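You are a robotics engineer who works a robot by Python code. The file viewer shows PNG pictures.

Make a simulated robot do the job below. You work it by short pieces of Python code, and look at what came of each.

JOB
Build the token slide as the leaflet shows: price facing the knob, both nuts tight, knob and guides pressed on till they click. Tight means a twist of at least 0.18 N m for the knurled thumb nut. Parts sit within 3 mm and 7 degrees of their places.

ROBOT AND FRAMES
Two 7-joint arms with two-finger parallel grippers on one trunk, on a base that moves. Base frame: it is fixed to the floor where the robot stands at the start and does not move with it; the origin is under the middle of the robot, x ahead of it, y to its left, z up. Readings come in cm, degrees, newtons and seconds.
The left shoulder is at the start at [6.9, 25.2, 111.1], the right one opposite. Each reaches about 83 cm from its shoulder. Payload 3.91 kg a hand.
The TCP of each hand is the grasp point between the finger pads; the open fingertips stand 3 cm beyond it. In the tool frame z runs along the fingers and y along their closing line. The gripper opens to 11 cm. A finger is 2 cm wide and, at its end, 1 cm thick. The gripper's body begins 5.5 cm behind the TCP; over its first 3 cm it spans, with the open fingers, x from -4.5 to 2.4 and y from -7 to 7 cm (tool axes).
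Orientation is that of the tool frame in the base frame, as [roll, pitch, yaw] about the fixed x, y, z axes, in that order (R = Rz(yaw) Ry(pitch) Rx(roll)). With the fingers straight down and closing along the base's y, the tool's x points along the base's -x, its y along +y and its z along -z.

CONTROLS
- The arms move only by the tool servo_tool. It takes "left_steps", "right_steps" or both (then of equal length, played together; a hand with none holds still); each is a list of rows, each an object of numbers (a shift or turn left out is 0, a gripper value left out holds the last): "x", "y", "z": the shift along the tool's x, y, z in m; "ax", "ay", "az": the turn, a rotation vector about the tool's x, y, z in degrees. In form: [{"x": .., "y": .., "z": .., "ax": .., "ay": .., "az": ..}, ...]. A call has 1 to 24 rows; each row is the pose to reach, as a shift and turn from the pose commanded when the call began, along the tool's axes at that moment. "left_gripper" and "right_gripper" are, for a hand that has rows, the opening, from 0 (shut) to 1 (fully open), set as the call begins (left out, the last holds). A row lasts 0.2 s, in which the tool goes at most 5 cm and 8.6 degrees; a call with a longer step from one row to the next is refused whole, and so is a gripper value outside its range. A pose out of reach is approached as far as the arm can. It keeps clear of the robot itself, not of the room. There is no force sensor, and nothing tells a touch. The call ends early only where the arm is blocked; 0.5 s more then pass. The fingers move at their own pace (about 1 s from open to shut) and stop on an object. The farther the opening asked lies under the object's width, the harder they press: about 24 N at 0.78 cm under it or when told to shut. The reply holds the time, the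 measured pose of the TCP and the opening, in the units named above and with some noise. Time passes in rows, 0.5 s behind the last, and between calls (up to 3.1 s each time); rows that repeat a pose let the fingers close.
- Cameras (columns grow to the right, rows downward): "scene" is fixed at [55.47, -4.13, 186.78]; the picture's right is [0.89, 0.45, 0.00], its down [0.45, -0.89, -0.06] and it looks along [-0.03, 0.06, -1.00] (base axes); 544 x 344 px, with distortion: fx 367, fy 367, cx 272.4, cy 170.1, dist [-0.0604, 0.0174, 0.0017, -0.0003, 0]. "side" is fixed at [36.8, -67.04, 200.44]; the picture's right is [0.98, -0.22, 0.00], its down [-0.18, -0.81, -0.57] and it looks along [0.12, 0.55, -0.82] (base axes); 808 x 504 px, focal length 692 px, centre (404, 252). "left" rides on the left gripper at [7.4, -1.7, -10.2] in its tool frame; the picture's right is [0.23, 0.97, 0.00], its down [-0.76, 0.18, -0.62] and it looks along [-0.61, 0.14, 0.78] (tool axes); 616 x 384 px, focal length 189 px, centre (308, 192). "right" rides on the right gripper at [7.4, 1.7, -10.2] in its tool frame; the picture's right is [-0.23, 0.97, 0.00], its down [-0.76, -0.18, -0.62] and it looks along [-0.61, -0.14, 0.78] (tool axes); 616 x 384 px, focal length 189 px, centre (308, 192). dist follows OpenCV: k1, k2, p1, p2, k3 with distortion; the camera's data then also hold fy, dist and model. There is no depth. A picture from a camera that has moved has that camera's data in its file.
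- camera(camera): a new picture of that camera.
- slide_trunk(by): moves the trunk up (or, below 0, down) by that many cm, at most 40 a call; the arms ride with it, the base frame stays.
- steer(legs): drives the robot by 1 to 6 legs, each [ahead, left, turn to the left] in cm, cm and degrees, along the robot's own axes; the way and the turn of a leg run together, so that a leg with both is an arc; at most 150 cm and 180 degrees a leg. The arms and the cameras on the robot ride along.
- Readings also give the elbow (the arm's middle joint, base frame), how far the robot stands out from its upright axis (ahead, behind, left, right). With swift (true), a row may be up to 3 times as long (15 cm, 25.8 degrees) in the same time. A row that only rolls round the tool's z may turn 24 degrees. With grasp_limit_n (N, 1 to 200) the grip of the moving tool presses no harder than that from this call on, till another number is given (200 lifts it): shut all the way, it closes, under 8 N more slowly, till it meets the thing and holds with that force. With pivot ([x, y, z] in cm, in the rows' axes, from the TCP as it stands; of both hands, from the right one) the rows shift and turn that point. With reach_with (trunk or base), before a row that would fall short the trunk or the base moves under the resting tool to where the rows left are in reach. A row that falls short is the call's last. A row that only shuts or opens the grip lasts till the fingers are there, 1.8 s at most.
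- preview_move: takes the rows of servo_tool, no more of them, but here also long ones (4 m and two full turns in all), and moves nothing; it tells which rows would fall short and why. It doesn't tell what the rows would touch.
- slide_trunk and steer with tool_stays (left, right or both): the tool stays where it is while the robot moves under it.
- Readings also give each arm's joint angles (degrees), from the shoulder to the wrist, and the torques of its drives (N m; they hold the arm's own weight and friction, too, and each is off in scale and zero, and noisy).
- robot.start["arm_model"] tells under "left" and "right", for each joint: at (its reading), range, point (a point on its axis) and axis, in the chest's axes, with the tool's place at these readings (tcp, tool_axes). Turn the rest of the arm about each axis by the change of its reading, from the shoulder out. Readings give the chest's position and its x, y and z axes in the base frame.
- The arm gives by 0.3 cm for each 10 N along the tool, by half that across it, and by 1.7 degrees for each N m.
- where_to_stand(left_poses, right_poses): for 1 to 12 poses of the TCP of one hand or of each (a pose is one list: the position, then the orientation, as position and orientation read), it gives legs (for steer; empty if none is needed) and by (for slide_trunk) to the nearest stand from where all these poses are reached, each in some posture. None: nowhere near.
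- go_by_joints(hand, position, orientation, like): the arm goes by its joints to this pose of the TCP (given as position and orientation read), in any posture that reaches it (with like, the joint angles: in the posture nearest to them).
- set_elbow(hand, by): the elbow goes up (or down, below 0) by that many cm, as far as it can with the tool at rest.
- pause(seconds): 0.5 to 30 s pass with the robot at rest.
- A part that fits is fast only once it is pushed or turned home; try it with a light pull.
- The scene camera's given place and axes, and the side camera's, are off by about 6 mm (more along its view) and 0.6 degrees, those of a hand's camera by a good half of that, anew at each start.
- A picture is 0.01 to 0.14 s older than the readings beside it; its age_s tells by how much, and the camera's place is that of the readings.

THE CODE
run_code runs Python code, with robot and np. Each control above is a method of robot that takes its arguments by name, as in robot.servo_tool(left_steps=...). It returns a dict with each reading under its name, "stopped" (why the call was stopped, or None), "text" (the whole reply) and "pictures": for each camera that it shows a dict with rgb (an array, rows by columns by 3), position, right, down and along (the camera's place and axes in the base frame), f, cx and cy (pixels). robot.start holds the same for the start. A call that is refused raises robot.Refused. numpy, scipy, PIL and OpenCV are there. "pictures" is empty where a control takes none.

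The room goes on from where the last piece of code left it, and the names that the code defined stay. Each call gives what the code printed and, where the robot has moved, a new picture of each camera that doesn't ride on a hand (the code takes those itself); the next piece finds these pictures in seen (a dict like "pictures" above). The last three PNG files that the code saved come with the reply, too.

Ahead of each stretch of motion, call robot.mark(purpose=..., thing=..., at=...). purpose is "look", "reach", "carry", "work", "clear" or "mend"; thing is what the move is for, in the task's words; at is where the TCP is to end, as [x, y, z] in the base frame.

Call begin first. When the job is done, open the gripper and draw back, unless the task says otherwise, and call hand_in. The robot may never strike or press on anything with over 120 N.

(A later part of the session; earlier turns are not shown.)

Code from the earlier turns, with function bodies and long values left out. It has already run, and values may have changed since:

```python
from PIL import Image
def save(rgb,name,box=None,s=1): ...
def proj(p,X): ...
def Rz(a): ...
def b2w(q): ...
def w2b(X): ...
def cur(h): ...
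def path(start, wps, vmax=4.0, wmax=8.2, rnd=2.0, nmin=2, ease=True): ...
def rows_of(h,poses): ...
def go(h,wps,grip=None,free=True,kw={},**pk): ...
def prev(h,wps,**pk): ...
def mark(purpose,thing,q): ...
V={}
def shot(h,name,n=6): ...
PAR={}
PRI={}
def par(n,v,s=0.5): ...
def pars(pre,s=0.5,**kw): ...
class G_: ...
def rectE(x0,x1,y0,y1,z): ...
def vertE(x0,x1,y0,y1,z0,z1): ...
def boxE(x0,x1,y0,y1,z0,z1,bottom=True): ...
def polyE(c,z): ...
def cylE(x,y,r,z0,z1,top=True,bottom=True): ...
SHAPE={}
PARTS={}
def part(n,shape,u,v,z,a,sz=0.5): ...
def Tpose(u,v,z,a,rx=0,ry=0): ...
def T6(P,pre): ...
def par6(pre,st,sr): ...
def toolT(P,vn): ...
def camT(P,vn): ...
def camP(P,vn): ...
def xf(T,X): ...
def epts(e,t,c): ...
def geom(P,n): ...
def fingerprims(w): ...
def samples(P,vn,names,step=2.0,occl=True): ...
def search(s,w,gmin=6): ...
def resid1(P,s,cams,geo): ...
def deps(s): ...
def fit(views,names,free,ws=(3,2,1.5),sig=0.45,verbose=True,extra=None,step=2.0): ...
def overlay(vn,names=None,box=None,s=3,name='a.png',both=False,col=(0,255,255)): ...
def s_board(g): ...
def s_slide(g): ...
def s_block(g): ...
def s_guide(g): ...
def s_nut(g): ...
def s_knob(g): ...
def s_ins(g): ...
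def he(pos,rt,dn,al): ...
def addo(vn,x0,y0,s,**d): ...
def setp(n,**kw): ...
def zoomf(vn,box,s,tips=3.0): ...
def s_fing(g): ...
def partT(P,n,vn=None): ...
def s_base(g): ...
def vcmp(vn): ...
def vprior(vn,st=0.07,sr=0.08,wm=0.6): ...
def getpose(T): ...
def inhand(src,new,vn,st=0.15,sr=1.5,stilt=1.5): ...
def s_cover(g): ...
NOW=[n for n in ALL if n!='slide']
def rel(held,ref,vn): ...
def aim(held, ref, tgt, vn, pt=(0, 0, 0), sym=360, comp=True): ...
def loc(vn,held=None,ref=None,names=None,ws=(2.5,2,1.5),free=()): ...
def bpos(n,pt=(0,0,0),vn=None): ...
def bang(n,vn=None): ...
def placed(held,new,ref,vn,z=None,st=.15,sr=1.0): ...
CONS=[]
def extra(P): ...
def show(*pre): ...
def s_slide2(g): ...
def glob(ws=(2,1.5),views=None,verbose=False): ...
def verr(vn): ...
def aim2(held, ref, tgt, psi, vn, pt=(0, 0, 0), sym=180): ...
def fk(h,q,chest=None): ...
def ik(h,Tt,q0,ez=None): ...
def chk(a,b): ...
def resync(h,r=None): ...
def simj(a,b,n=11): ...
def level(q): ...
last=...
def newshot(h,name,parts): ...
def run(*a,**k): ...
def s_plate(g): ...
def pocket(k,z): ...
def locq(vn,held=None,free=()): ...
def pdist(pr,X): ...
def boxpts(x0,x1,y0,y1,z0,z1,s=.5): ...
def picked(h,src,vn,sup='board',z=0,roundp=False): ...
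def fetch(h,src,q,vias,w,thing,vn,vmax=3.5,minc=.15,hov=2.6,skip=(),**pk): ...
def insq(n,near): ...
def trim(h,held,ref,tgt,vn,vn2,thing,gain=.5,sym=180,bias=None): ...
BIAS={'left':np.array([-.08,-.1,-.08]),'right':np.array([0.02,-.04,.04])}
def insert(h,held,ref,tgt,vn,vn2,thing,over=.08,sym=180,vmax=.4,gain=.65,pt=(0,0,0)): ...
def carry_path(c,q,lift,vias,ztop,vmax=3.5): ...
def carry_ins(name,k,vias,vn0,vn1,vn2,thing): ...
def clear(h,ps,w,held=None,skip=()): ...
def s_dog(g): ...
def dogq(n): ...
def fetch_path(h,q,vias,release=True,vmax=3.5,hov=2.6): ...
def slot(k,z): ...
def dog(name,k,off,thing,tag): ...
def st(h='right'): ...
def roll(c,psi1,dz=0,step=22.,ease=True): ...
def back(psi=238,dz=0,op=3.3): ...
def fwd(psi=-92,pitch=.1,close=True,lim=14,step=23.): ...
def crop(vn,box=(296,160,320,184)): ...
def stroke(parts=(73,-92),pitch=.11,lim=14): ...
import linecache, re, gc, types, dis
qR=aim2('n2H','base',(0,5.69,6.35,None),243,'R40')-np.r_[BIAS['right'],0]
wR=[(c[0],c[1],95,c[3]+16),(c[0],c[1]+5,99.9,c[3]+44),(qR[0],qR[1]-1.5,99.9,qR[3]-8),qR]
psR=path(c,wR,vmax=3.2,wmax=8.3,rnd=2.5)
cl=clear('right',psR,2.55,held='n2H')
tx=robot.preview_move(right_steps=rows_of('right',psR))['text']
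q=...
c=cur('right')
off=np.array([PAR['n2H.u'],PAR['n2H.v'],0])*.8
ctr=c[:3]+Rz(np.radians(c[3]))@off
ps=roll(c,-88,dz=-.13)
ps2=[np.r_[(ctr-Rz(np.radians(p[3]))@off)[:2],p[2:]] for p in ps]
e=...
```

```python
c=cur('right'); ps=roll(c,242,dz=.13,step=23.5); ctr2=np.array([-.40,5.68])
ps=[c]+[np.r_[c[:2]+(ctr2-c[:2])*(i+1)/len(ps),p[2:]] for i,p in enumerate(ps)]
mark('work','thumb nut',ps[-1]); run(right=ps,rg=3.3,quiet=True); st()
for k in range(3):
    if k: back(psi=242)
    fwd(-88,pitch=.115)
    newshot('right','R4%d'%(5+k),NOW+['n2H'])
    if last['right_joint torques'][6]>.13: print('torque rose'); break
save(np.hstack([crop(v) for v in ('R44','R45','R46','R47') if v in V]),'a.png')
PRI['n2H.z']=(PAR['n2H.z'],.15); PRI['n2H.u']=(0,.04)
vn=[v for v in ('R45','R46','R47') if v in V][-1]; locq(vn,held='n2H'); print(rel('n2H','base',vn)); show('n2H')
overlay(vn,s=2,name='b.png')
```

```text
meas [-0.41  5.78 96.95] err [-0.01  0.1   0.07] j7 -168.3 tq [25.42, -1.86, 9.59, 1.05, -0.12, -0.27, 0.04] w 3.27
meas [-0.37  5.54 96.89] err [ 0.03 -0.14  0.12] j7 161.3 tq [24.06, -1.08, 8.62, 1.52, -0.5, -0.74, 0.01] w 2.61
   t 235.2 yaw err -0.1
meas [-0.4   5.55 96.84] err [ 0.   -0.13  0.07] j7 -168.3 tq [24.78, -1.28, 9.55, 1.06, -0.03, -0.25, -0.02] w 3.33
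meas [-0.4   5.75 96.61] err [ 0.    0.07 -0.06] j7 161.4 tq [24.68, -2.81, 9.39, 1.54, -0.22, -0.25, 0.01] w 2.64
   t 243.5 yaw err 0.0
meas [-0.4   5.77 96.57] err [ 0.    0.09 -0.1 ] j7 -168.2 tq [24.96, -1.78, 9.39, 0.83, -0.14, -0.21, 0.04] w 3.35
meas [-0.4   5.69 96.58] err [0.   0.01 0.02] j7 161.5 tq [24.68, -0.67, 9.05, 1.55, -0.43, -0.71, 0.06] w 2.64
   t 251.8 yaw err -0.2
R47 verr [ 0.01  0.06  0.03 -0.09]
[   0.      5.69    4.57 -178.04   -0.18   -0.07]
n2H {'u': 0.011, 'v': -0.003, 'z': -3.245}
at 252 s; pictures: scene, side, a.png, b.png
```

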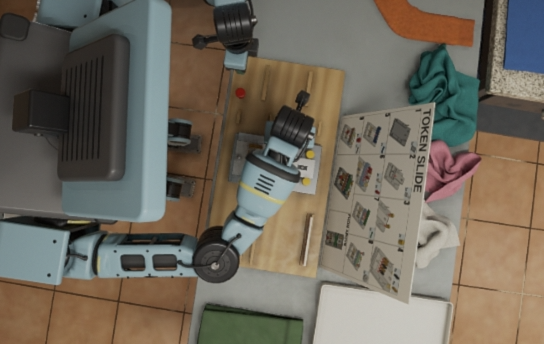

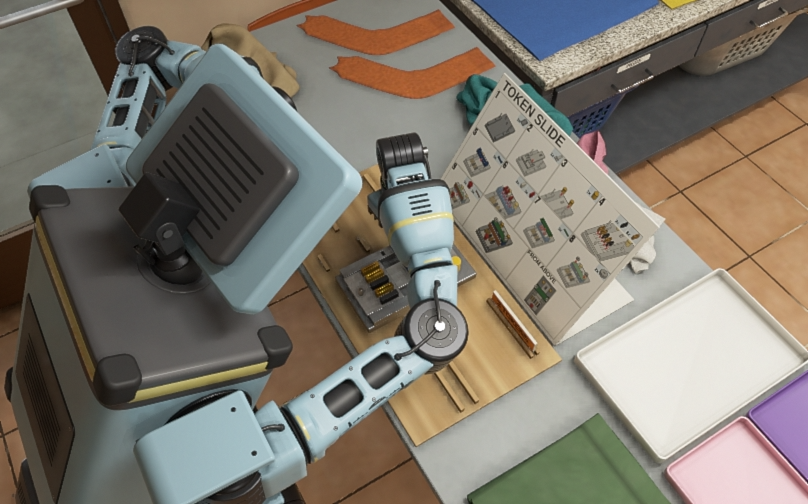

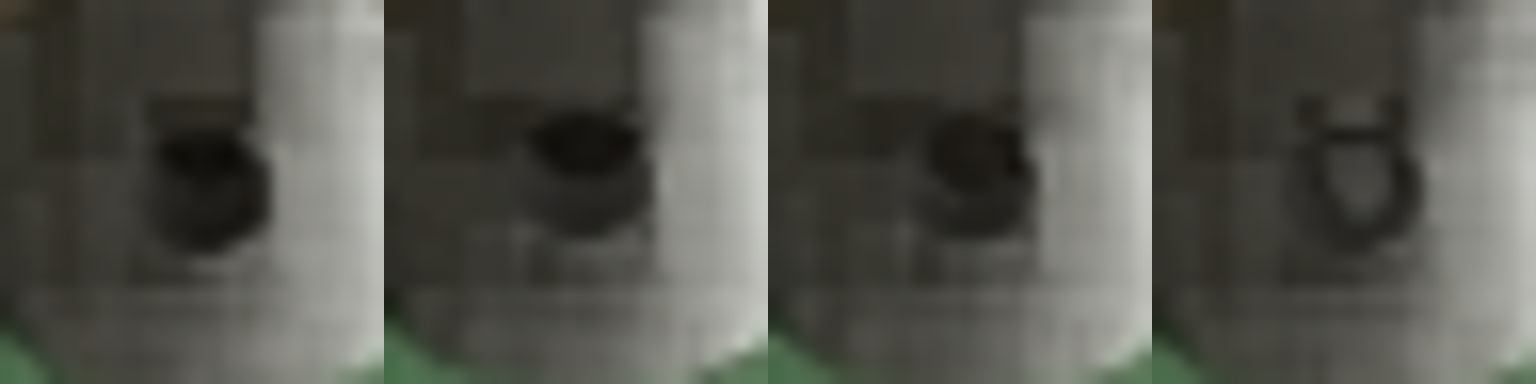

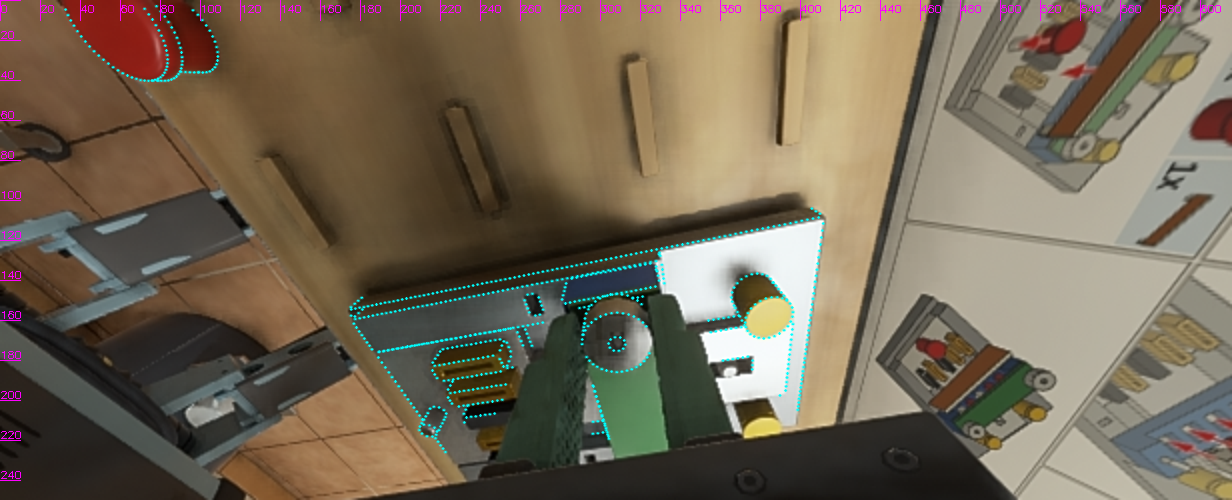

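```python
back(psi=227)
w0=None; step=70; done=False
while cur('right')[3]>-85:
    c=cur('right'); p1=max(c[3]-step,-92)
    ps=([c] if w0 is None else [])+roll(c,p1,dz=-.11*(c[3]-p1)/360,step=21,ease=False)
    mark('work','thumb nut',ps[-1]); run(right=ps,rg=0 if w0 is None else None,free=False,quiet=True,grasp_limit_n=20); st()
    ye=(last['right_orientation'][2]-18.4-180-p1+180)%360-180; print('   psi',p1,'yaw err',round(ye,2))
    w=last['right_gripper_width']; t7=last['right_joint torques'][6]
    if w0 is None: w0=w
    if t7>.28: done=True; break
    step=8 if (t7>.12 or abs(w-w0)>.035 or step==8) else 40
    if step==8:
        n8=globals().get('n8',0)+1
        if n8>5: break
print(done)
newshot('right','R48',NOW+['n2H']); PRI['n2H.z']=(PAR['n2H.z'],.15); locq('R48',held='n2H'); print(rel('n2H','base','R48'))
overlay('R48',s=2,name='b.png'); save(np.hstack([crop(v) for v in ('R38','R47','R48')]),'a.png')
```

```text
meas [-0.54  5.7  96.5 ] err [-0.14  0.02 -0.06] j7 -153.3 tq [25.36, -2.09, 9.51, 0.83, -0.1, -0.14, -0.01] w 3.33
meas [-0.52  5.69 96.58] err [-0.12  0.01  0.04] j7 -83.1 tq [24.36, 0.33, 9.08, 1.18, -0.32, -0.69, 0.06] w 2.58
   psi 157.0 yaw err 0.1
meas [-0.5   5.72 96.57] err [-0.1   0.04  0.04] j7 -42.7 tq [24.56, -0.44, 9.16, 0.9, -0.31, -0.89, 0.07] w 2.58
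   psi 117.0 yaw err -0.3
meas [-0.35  5.65 96.52] err [ 0.05 -0.03  0.  ] j7 -3.4 tq [24.69, -0.82, 9.49, 1.22, -0.33, -0.17, 0.21] w 2.58
   psi 77.0 yaw err 0.2
meas [-0.38  5.65 96.53] err [ 0.02 -0.03  0.01] j7 4.6 tq [24.34, -1.65, 9.45, 1.25, -0.27, -0.26, 0.17] w 2.58
   psi 69.00000000000003 yaw err 0.3
meas [-0.38  5.66 96.53] err [ 0.02 -0.02  0.02] j7 12.8 tq [24.51, -1.98, 9.39, 1.1, -0.22, -0.29, 0.03] w 2.57
   psi 61.00000000000003 yaw err 0.1
meas [-0.41  5.63 96.53] err [-0.01 -0.05  0.02] j7 20.5 tq [24.39, -1.89, 9.52, 0.92, -0.33, -0.15, 0.29] w 2.55
   psi 53.00000000000002 yaw err 0.3
True
R48 verr [-0.09 -0.07  0.06  0.55]
[ -0.08   5.59   4.65 -36.41   0.11  -0.03]
at 261 s; pictures: scene, side, b.png, a.png
```

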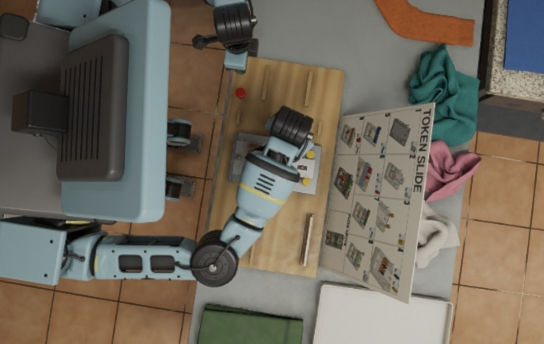

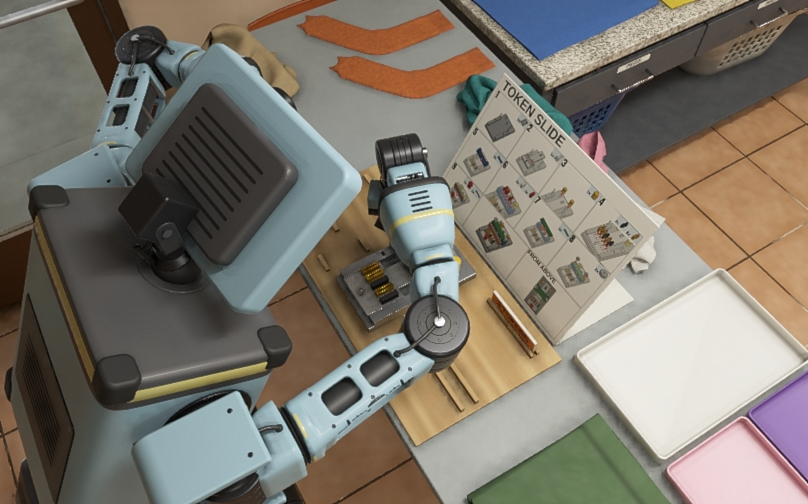

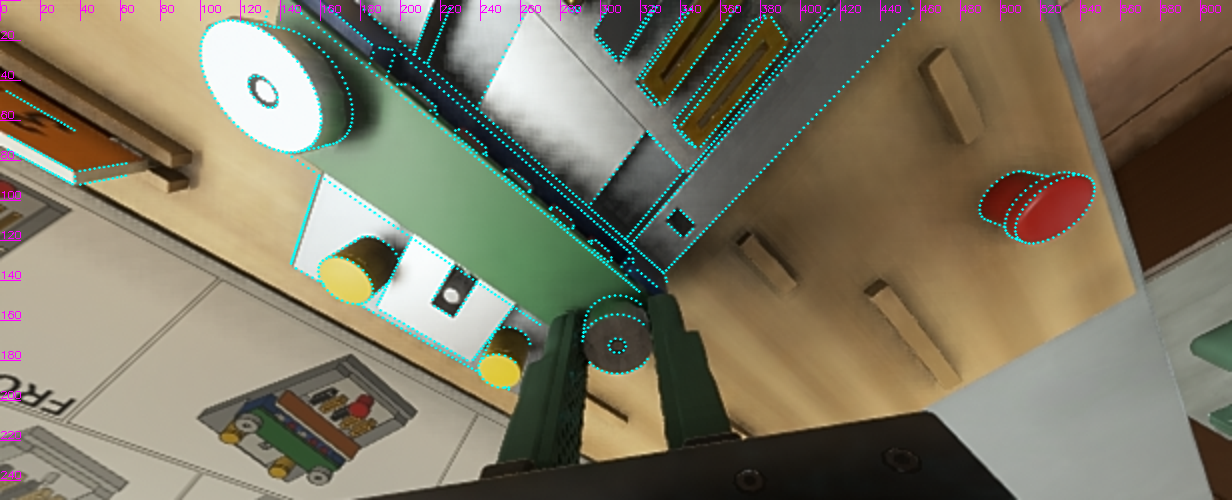

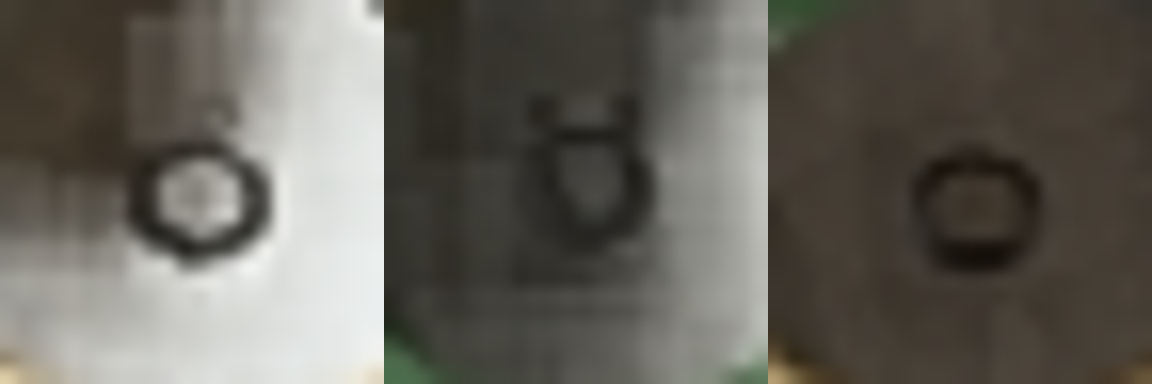

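```python
c=cur('right'); mark('work','thumb nut',c)
run(right=[c+[0,0,0,-5]],free=False,quiet=True,grasp_limit_n=24); st()
print('yaw err',round((last['right_orientation'][2]-18.4-180-cur('right')[3]+180)%360-180,2))
newshot('right','R49',NOW+['n2H'])
pars('covP',.1,u=0.03,v=0); par('covP.z',4.36,.15); PAR['covP.u']=.03; PAR['covP.v']=0; PAR['covP.z']=4.36
vs=['R29','R32','R35','R38','R41','R47','R48','R49']
fit(vs,[n for n in NOW if n not in('plate','knob','n1P')],['v'+v for v in vs]+['covP'],ws=(2.5,2,1.5),verbose=False); show('covP')
for v in vs: print(v,verr(v))
overlay('R49',box=(80,0,380,200),s=4,name='a.png',both=True,names=['covP','n1P'])
```

```text
meas [-0.38  5.68 96.53] err [ 0.02 -0.    0.02] j7 25.6 tq [24.68, -1.34, 9.19, 1.14, -0.12, -0.25, 0.29] w 2.57
yaw err 0.3
covP {'u': 0.074, 'v': 0.043, 'z': 4.349, 'a': 180.069}
R29 [-0.03 -0.   -0.04 -0.15]
R32 [-0.02 -0.03  0.17 -0.16]
R35 [-0.02  0.05  0.18  0.05]
R38 [-0.04  0.04  0.    0.6 ]
R41 [-0.02  0.1  -0.04  0.11]
R47 [ 0.01  0.07  0.03 -0.13]
R48 [-0.08 -0.06  0.05  0.48]
R49 [-0.05  0.    0.05  0.23]
at 262 s; pictures: scene, side, a.png
```

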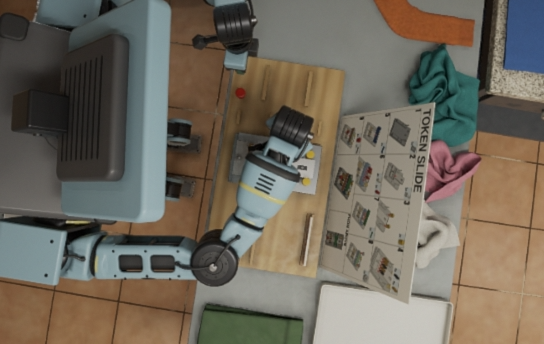

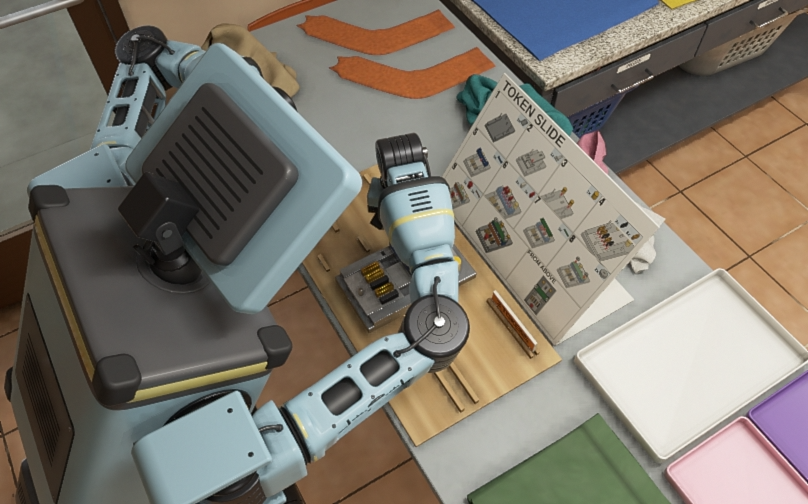

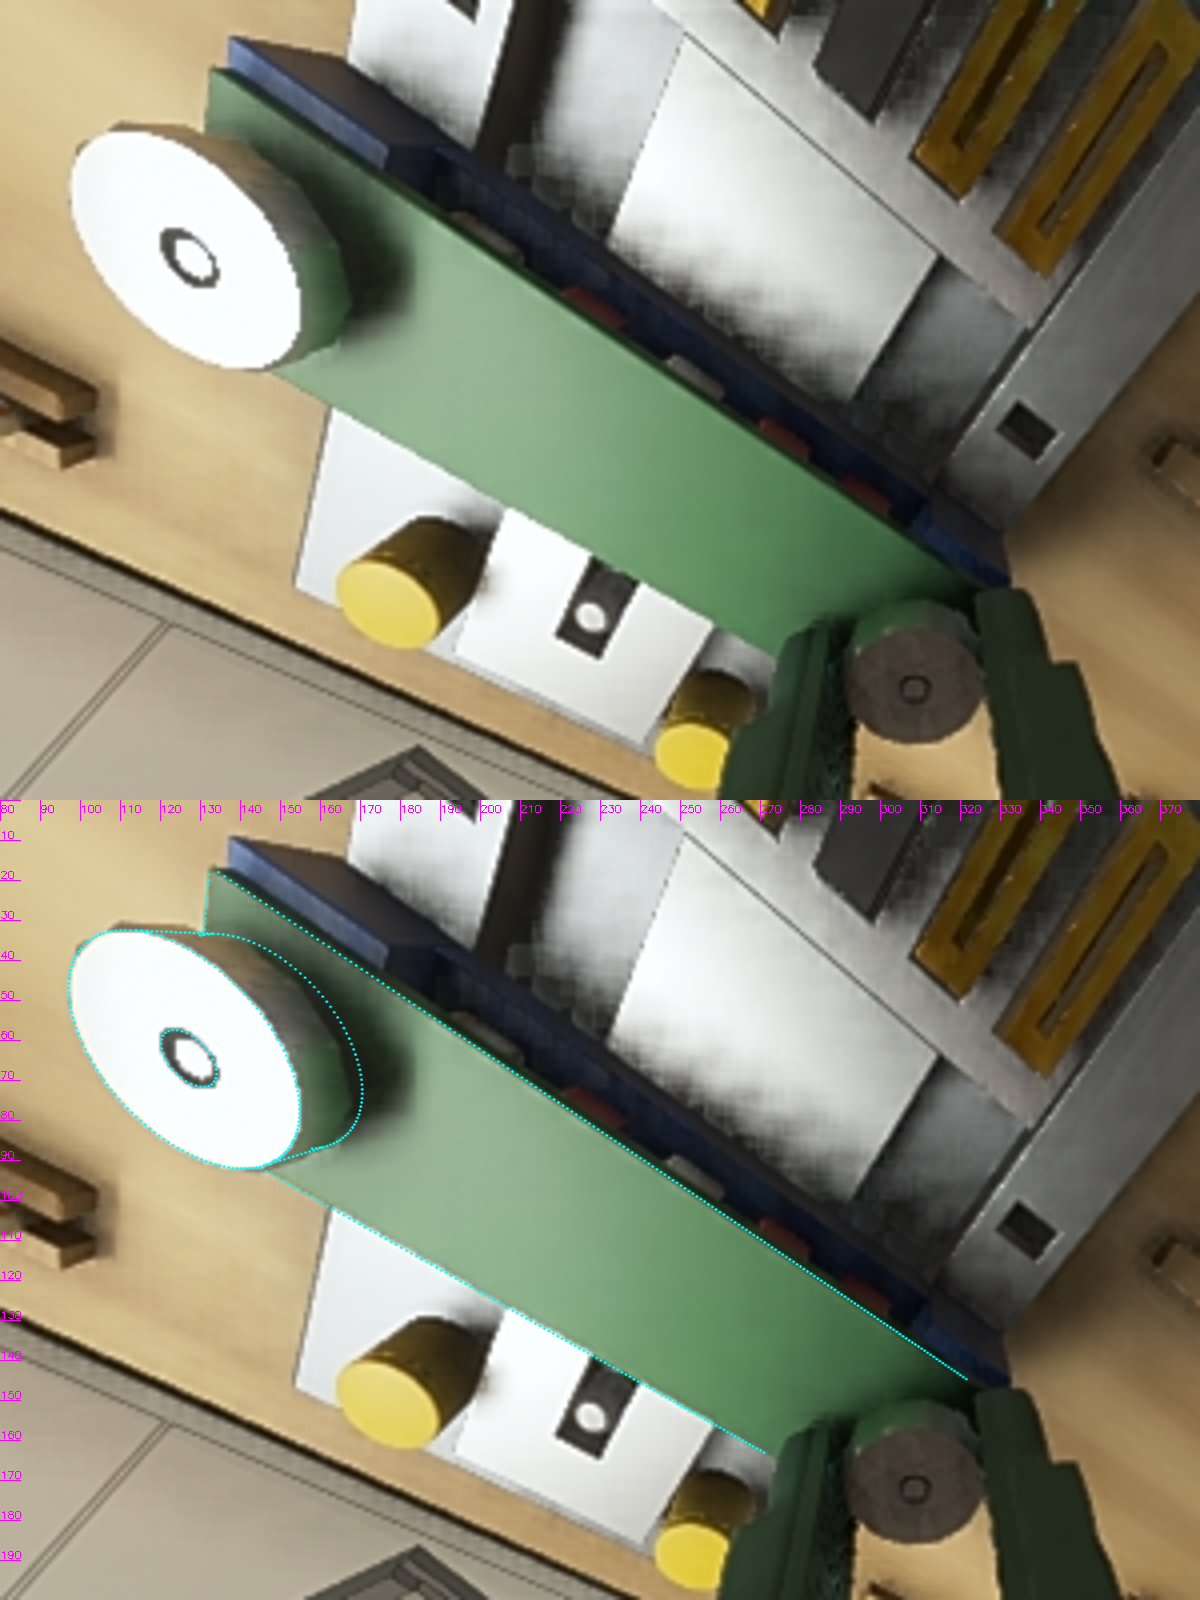

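```python
placed('n2H','n2P','base','R49',z=4.47); setp('n2P',u=0,v=5.69); setp('n1P',u=0,v=-5.69,z=4.47)
for k in linecache.cache:
    if str(k).startswith('code') and k not in('code101',):
        s_=''.join(linecache.cache[k][2])
        m=re.search(r'def (\w*[Pp]late\w*|\w*[Pp]rice\w*)\(',s_)
        if m: print(k); print(s_[m.start():m.start()+900])
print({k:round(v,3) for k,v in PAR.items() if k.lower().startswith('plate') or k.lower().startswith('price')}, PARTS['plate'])
# which views see the plate best
for vn in V:
    try:
        p=camP(PAR,vn); X=b2w(np.array([[8.6,-25.2,88],[8.6,-12.6,88],[8.6,-18.9,89]])); 
    except Exception as e:
        X=np.array([b2w(np.array(x)) for x in [[8.6,-25.2,88],[8.6,-12.6,88],[8.6,-18.9,89]]])
    uv=proj(p,X); d=np.linalg.norm(X[2]-p['position'])
    if (uv[:,0]>0).all() and (uv[:,0]<616).all() and (uv[:,1]>0).all() and (uv[:,1]<230).all() and ((X-p['position'])@p['along']>0).all(): print(vn,uv.round(0).tolist(),round(d,1),w2b(p['position']).round(0))
```

```text
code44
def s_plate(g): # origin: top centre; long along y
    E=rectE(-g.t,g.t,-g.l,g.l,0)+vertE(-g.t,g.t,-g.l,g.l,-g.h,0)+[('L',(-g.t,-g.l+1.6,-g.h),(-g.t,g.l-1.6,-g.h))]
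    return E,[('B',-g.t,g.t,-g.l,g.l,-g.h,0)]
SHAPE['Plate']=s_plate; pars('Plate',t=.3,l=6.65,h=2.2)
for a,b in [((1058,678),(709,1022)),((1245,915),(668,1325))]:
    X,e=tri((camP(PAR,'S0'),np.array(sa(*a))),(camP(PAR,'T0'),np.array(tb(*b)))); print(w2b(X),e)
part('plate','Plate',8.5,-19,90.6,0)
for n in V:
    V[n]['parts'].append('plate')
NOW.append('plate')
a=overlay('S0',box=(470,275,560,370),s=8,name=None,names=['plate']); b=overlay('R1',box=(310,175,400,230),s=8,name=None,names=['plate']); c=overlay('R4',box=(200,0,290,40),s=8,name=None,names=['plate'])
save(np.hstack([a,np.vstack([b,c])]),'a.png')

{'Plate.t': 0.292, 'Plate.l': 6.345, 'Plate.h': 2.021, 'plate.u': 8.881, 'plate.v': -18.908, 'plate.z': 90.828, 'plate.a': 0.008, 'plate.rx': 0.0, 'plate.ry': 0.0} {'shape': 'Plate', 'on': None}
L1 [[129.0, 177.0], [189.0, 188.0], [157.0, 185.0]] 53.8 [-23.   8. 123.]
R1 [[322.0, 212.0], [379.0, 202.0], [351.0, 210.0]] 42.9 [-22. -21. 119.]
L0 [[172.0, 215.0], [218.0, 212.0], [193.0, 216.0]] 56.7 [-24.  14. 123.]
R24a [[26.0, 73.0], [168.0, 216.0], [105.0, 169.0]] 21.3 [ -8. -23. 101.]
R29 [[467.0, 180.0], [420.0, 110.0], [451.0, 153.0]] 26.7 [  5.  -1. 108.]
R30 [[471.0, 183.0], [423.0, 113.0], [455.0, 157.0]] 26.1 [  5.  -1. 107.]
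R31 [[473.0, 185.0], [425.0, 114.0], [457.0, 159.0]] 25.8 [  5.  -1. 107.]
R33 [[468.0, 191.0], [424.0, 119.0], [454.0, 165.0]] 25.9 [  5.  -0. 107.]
at 262 s; pictures: none, as the robot has not moved
```

```python
overlay('R24a',box=(0,30,220,250),s=5,name='a.png',names=['plate'])
a=np.asarray(Image.fromarray(V['R39']['rgb']).crop((130,125,250,245)).resize((720,720),Image.LANCZOS)); b_=np.asarray(Image.fromarray(V['R49']['rgb']).crop((0,40,120,160)).resize((720,720),Image.LANCZOS))
save(np.hstack([a,b_]),'b.png')
a=np.asarray(Image.fromarray(V['R47']['rgb']).crop((460,0,616,190)).resize((780,950),Image.LANCZOS)); b_=np.asarray(Image.fromarray(V['L29']['rgb']).crop((480,0,616,166)).resize((780,950),Image.LANCZOS))
save(np.hstack([a,b_]),'c.png')
```

```text
at 262 s; pictures: a.png, b.png, c.png
```

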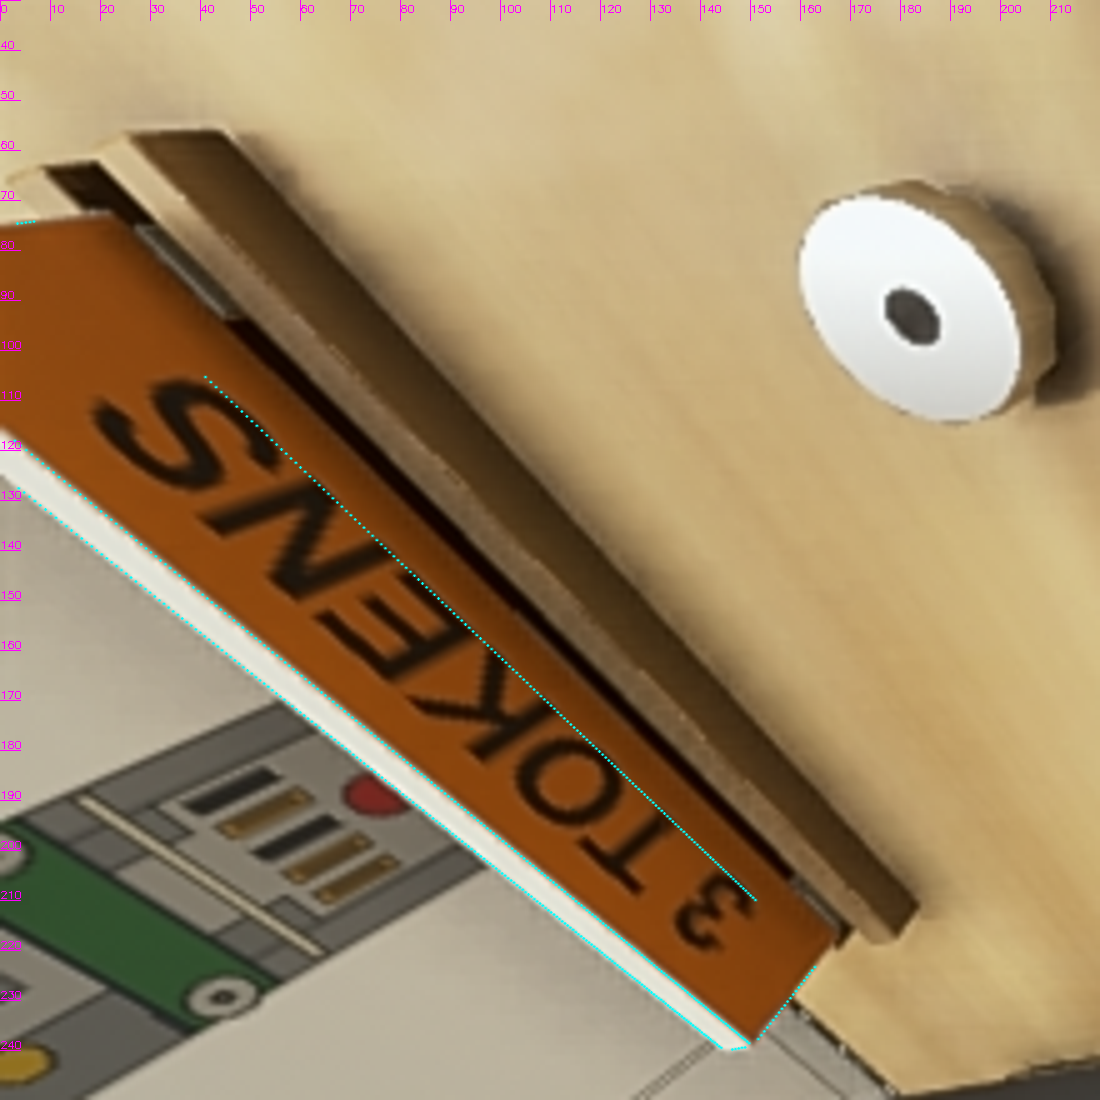

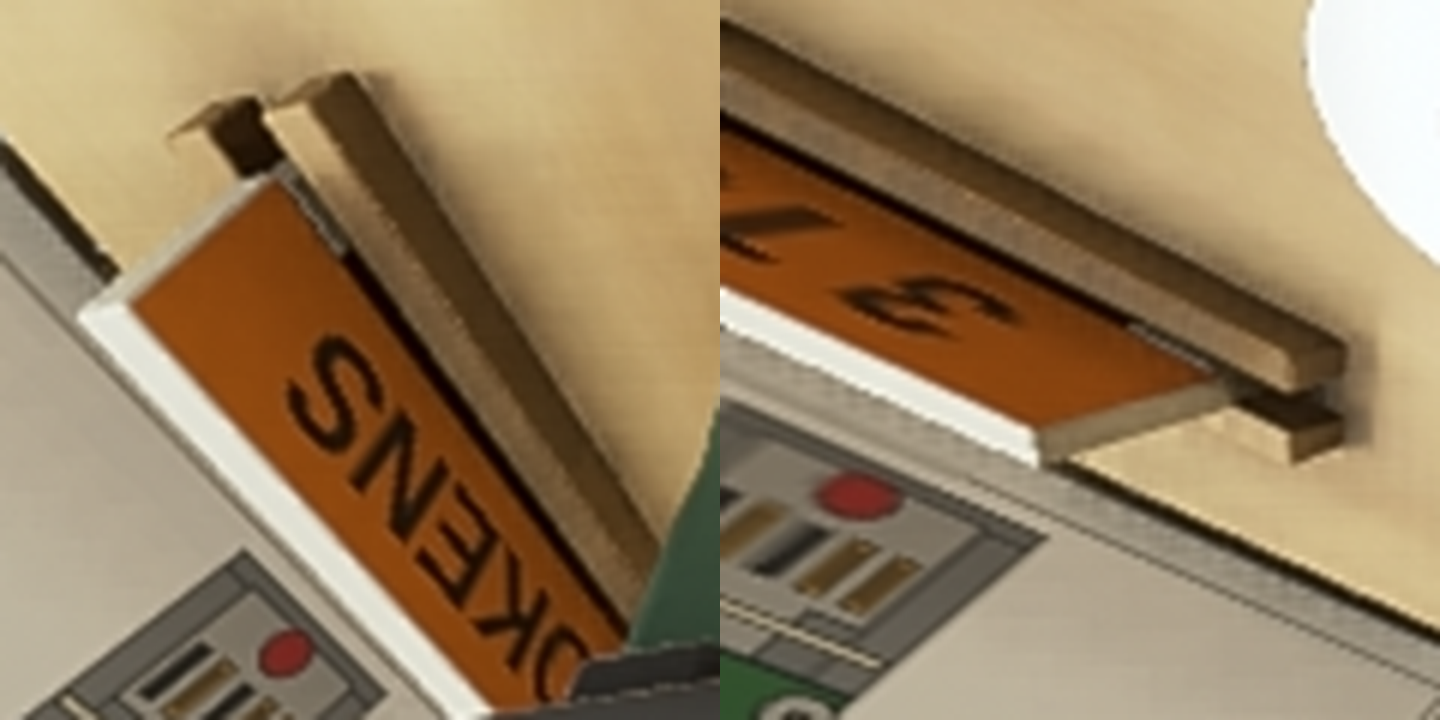

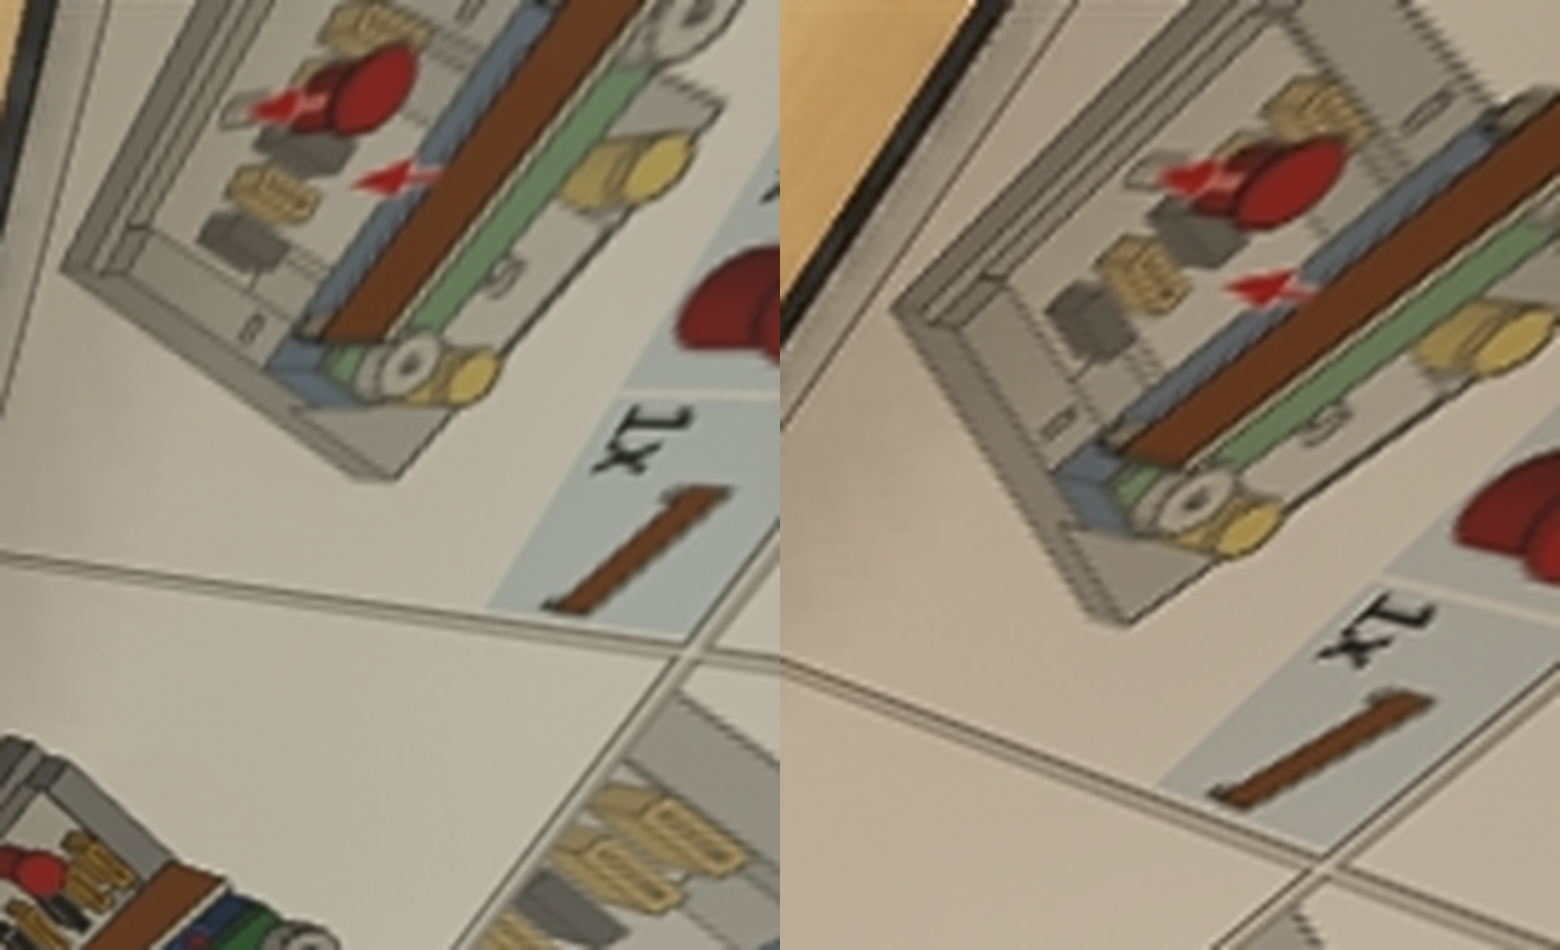

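```python
def s_plate2(g):
    E=rectE(-g.t,g.t,-g.l,g.l,0)+vertE(-g.t,g.t,-g.l,g.l,-g.h,0)+[('L',(s*g.t,-g.ly+g.lw,-g.h),(s*g.t,g.ly-g.lw,-g.h)) for s in(-1,1)]
    P=[('B',-g.t,g.t,-g.l,g.l,-g.h,0)]+[('B',-g.lt,g.lt,s*g.ly-g.lw,s*g.ly+g.lw,-g.h-g.lh,-g.h) for s in(-1,1)]
    return E,P
SHAPE['Plate']=s_plate2; pars('Plate',.15,t=.29,l=6.345); par('Plate.h',2.8,.4); PAR['Plate.h']=2.8; pars('Plate',1e-3,ly=5.69,lw=.5,lt=.28,lh=1.05)
pars('plate',.3,u=8.88,v=-18.9,z=90.8); par('plate.a',0,1); par('plate.ry',0,2.); 
vs=['R24a','R29','R30','R31','R32','R35','R39','R40','R48','R49']
print([v for v in vs if 'plate' not in V[v]['parts']])
fit(vs,['plate'],['plate','Plate'],ws=(5,3,2,1.5),verbose=False); show('plate','Plate')
a=overlay('R24a',box=(0,30,220,250),s=3,name=None,names=['plate']); b_=overlay('R39',box=(130,125,240,235),s=6,name=None,names=['plate']); c_=overlay('R49',box=(0,50,110,160),s=6,name=None,names=['plate']); d_=overlay('R29',box=(395,90,505,200),s=6,name=None,names=['plate'])
save(np.vstack([np.hstack([a,b_]),np.hstack([c_,d_])]),'a.png')
```

```text
[]
plate {'u': 8.876, 'v': -18.919, 'z': 90.837, 'a': 0.024, 'ry': 0.308}
Plate {'t': 0.293, 'l': 6.339, 'h': 3.039}
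at 262 s; pictures: a.png
```

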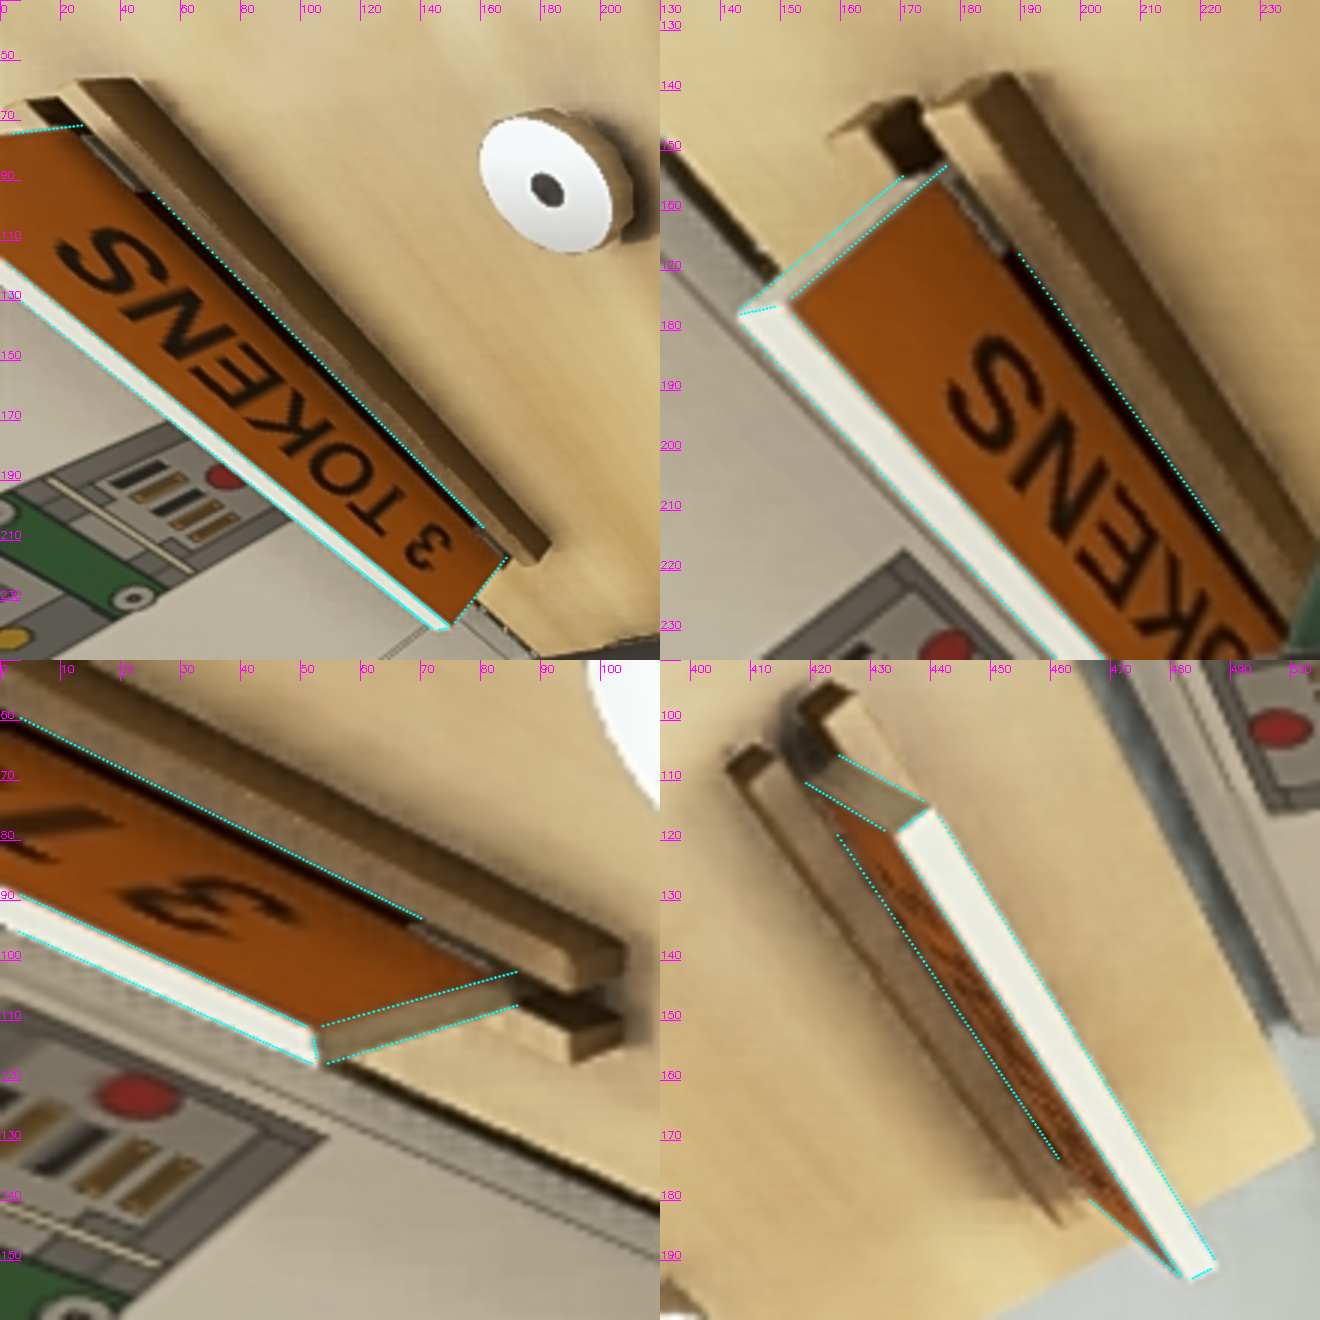

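```python
PAR['Plate.h']=2.7; PRI['Plate.h']=(2.7,1e-3); PAR['Plate.lh']=1.2; PRI['Plate.lh']=(1.2,1e-3); PAR['plate.ry']=0.; PRI['plate.ry']=(0,1e-3)
def s_plate3(g):
    E,P=s_plate2(g); return E[:-2],P
SHAPE['Plate']=s_plate3
fit(vs,['plate'],['plate','Plate'],ws=(2,1.5),verbose=False); show('plate','Plate')
newshot('left','L32',NOW); locq('L32')
fit(['R41','R47','R48','R49','R29','L32'],['knob'],['knob','Knob'],ws=(3,2,1.5),verbose=False); show('knob','Knob'); print(bpos('knob',(0,0,0)), PARTS['knob'])
def kc(vn,r=26,s=9):
    uv=proj(camP(PAR,vn),np.array([b2w(bpos('knob',(0,0,1.4)))]))[0].round().astype(int); y=max(uv[1],r); x=max(uv[0],r)
    return overlay(vn,box=(x-r,y-r,x+r,y+r),s=s,name=None,names=['knob'],both=True)
save(np.hstack([kc(v) for v in ('R41','R48','L32')]),'a.png')
for k in linecache.cache:
    if str(k).startswith('code') and k not in('code101',):
        s_=''.join(linecache.cache[k][2])
        m=re.search(r'def s_knob\w*\(',s_)
        if m: print(k); print(s_[m.start():m.start()+600])
        if 'light pull' in s_ or ("'work'" in s_ and 'guide' in s_): print('-----',k); print(s_[:1500])
```

```text
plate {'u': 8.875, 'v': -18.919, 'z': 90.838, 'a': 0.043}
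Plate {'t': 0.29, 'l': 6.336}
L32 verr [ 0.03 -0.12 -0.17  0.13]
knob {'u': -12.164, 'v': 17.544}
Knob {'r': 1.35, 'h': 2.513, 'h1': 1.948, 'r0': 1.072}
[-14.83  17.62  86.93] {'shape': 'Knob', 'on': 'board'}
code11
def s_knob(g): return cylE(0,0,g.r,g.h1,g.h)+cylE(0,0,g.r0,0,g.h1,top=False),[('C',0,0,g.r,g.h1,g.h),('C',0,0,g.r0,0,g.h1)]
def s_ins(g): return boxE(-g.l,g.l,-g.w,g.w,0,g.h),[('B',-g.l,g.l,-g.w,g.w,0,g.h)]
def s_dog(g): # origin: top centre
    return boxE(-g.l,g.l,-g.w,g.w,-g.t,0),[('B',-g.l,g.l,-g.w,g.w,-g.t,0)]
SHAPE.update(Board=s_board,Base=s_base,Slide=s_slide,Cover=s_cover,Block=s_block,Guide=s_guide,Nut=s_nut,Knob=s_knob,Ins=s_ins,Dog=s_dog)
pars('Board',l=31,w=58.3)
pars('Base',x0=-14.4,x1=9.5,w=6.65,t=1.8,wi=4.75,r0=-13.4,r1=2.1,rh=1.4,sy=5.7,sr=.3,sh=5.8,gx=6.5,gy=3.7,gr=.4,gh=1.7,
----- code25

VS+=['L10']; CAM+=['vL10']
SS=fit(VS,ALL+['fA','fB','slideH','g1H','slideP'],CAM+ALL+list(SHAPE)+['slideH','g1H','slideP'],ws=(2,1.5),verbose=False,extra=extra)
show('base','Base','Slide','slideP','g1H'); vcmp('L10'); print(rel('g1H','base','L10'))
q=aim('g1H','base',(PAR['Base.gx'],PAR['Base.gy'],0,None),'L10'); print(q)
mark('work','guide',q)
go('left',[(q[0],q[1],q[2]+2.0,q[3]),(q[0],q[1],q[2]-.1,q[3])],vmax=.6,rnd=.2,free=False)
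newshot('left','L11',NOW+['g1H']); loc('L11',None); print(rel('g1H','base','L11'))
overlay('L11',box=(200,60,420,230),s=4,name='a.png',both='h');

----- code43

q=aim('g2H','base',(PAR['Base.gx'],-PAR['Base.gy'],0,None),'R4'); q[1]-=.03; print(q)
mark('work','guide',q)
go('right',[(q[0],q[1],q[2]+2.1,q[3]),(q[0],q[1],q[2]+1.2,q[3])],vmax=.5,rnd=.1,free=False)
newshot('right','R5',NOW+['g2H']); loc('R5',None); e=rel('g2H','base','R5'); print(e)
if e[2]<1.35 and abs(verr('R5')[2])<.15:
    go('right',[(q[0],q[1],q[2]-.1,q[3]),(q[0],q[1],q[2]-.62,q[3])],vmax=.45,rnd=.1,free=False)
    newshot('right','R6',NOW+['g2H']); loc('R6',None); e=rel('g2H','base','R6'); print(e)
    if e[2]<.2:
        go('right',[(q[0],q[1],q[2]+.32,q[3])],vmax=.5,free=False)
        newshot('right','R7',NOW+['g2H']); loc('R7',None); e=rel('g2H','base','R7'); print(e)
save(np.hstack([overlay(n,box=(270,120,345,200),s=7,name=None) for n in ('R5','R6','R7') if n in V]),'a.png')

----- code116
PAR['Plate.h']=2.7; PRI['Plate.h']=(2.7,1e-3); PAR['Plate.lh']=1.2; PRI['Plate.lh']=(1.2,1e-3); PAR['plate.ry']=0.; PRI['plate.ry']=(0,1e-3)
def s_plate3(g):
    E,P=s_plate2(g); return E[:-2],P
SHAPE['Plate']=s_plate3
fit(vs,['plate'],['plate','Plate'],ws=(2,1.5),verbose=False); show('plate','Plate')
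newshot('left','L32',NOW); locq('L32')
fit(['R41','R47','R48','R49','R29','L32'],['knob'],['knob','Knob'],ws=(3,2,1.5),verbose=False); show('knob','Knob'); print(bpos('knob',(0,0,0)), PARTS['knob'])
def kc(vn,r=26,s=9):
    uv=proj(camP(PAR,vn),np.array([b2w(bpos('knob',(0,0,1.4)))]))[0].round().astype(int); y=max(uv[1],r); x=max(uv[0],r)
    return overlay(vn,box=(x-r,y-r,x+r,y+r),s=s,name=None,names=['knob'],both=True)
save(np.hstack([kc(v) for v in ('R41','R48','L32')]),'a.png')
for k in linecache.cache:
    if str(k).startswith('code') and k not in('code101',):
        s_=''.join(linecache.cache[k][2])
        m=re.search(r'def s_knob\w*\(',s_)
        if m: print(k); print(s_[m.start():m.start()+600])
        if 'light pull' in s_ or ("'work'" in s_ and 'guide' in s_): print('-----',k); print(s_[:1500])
at 262 s; pictures: a.png
```

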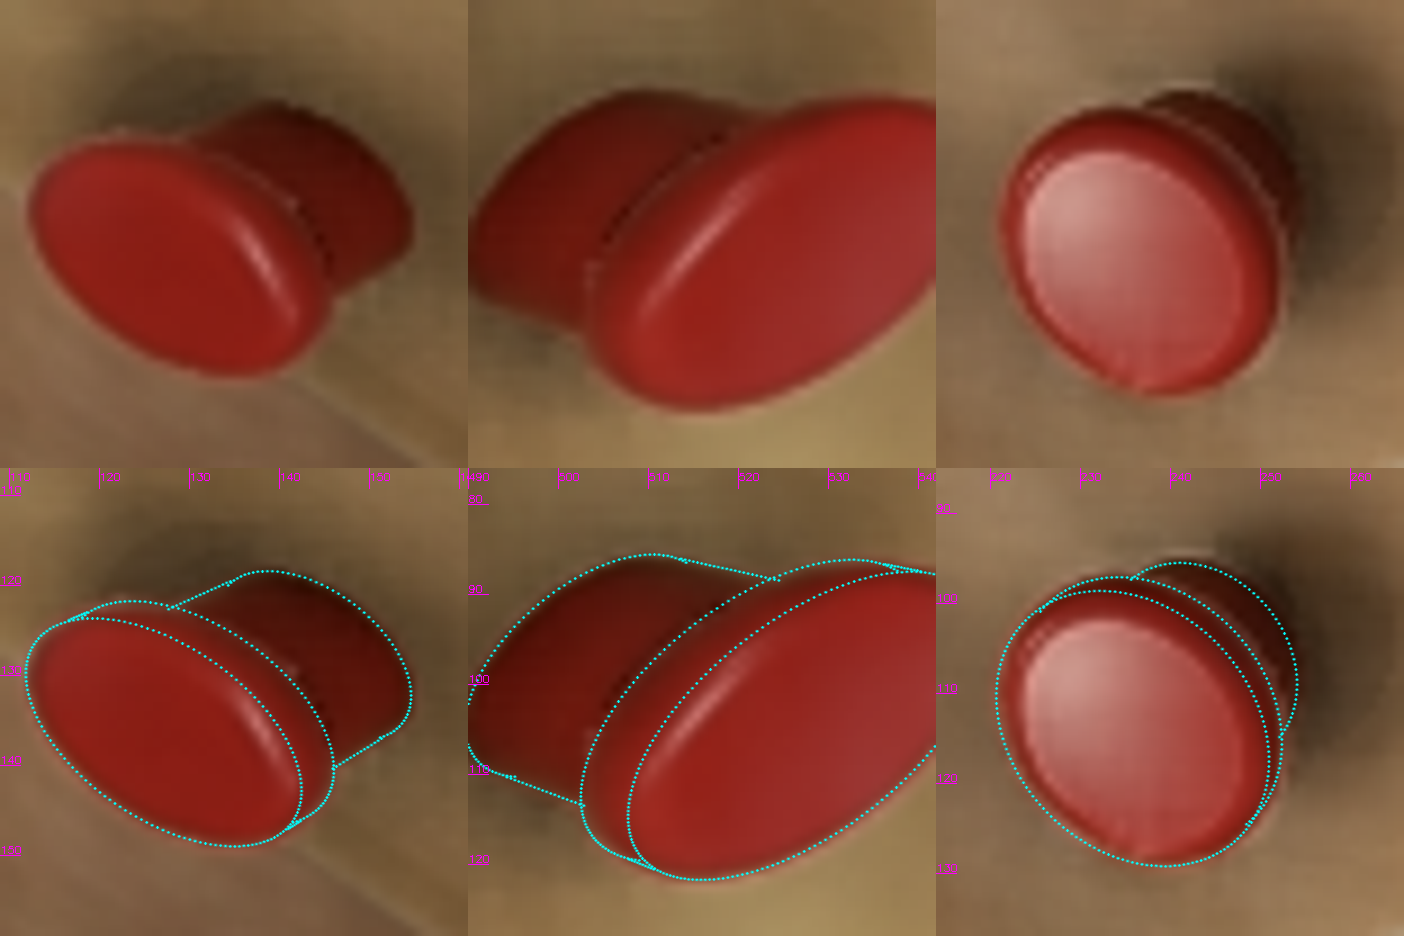

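```python
pk=bpos('knob',(0,0,0)); qL=np.array([pk[0],pk[1],86.93+1.0+2.98,0.])-np.r_[BIAS['left'],0]
cL=cur('left'); psL=path(cL,[(qL[0],qL[1]+.8,95.5,0),(qL[0],qL[1],qL[2]+1.6,0)],vmax=1.6,rnd=2.,ease=False)
psL=[cL+(psL[0]-cL)*.4]+psL+[qL+[0,0,.7,0],qL+[0,0,.15,0],qL]
qR=np.array([PAR['plate.u'],PAR['plate.v'],PAR['plate.z']-1.45+2.98,90.04])-np.r_[BIAS['right'],0]
cR=cur('right'); psR=fetch_path('right',qR,[(cR[0],cR[1],99.7,cR[3]+4),(3,-7,99.7,70),(qR[0]-.5,qR[1]+1.5,98,87)],vmax=3.5)
psL=[cL]*max(0,len(psR)-len(psL)-2)+psL
c1=clear('left',psL,4.2); c2=clear('right',psR,3.4)
tx=robot.preview_move(left_steps=rows_of('left',psL+[psL[-1]]*(len(psR)-len(psL))),right_steps=rows_of('right',psR))['text']; print(tx)
if min(c1,c2)>.3 and 'short' not in tx:
    mark('reach','price plate',qR)
    run(left=psL,right=psR,lg=4.2,rg=3.4)
    newshot('left','L33',NOW); locq('L33',free=['knob']); print(bpos('knob',(0,0,0)),w2b(toolT(PAR,'L33')[:3,3]))
    newshot('right','R50',NOW); locq('R50'); print(w2b(toolT(PAR,'R50')[:3,3]))
    overlay('L33',s=2,name='a.png'); overlay('R50',s=2,name='b.png')
```

```text
clearance {'knob': (0.65, 10)} rows 13
clearance {'base': (1.11, 2), 'covP': (0.97, 1), 'n2P': (0.18, 1)} rows 15
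every row is in reach
at 262 s; pictures: scene, side
```

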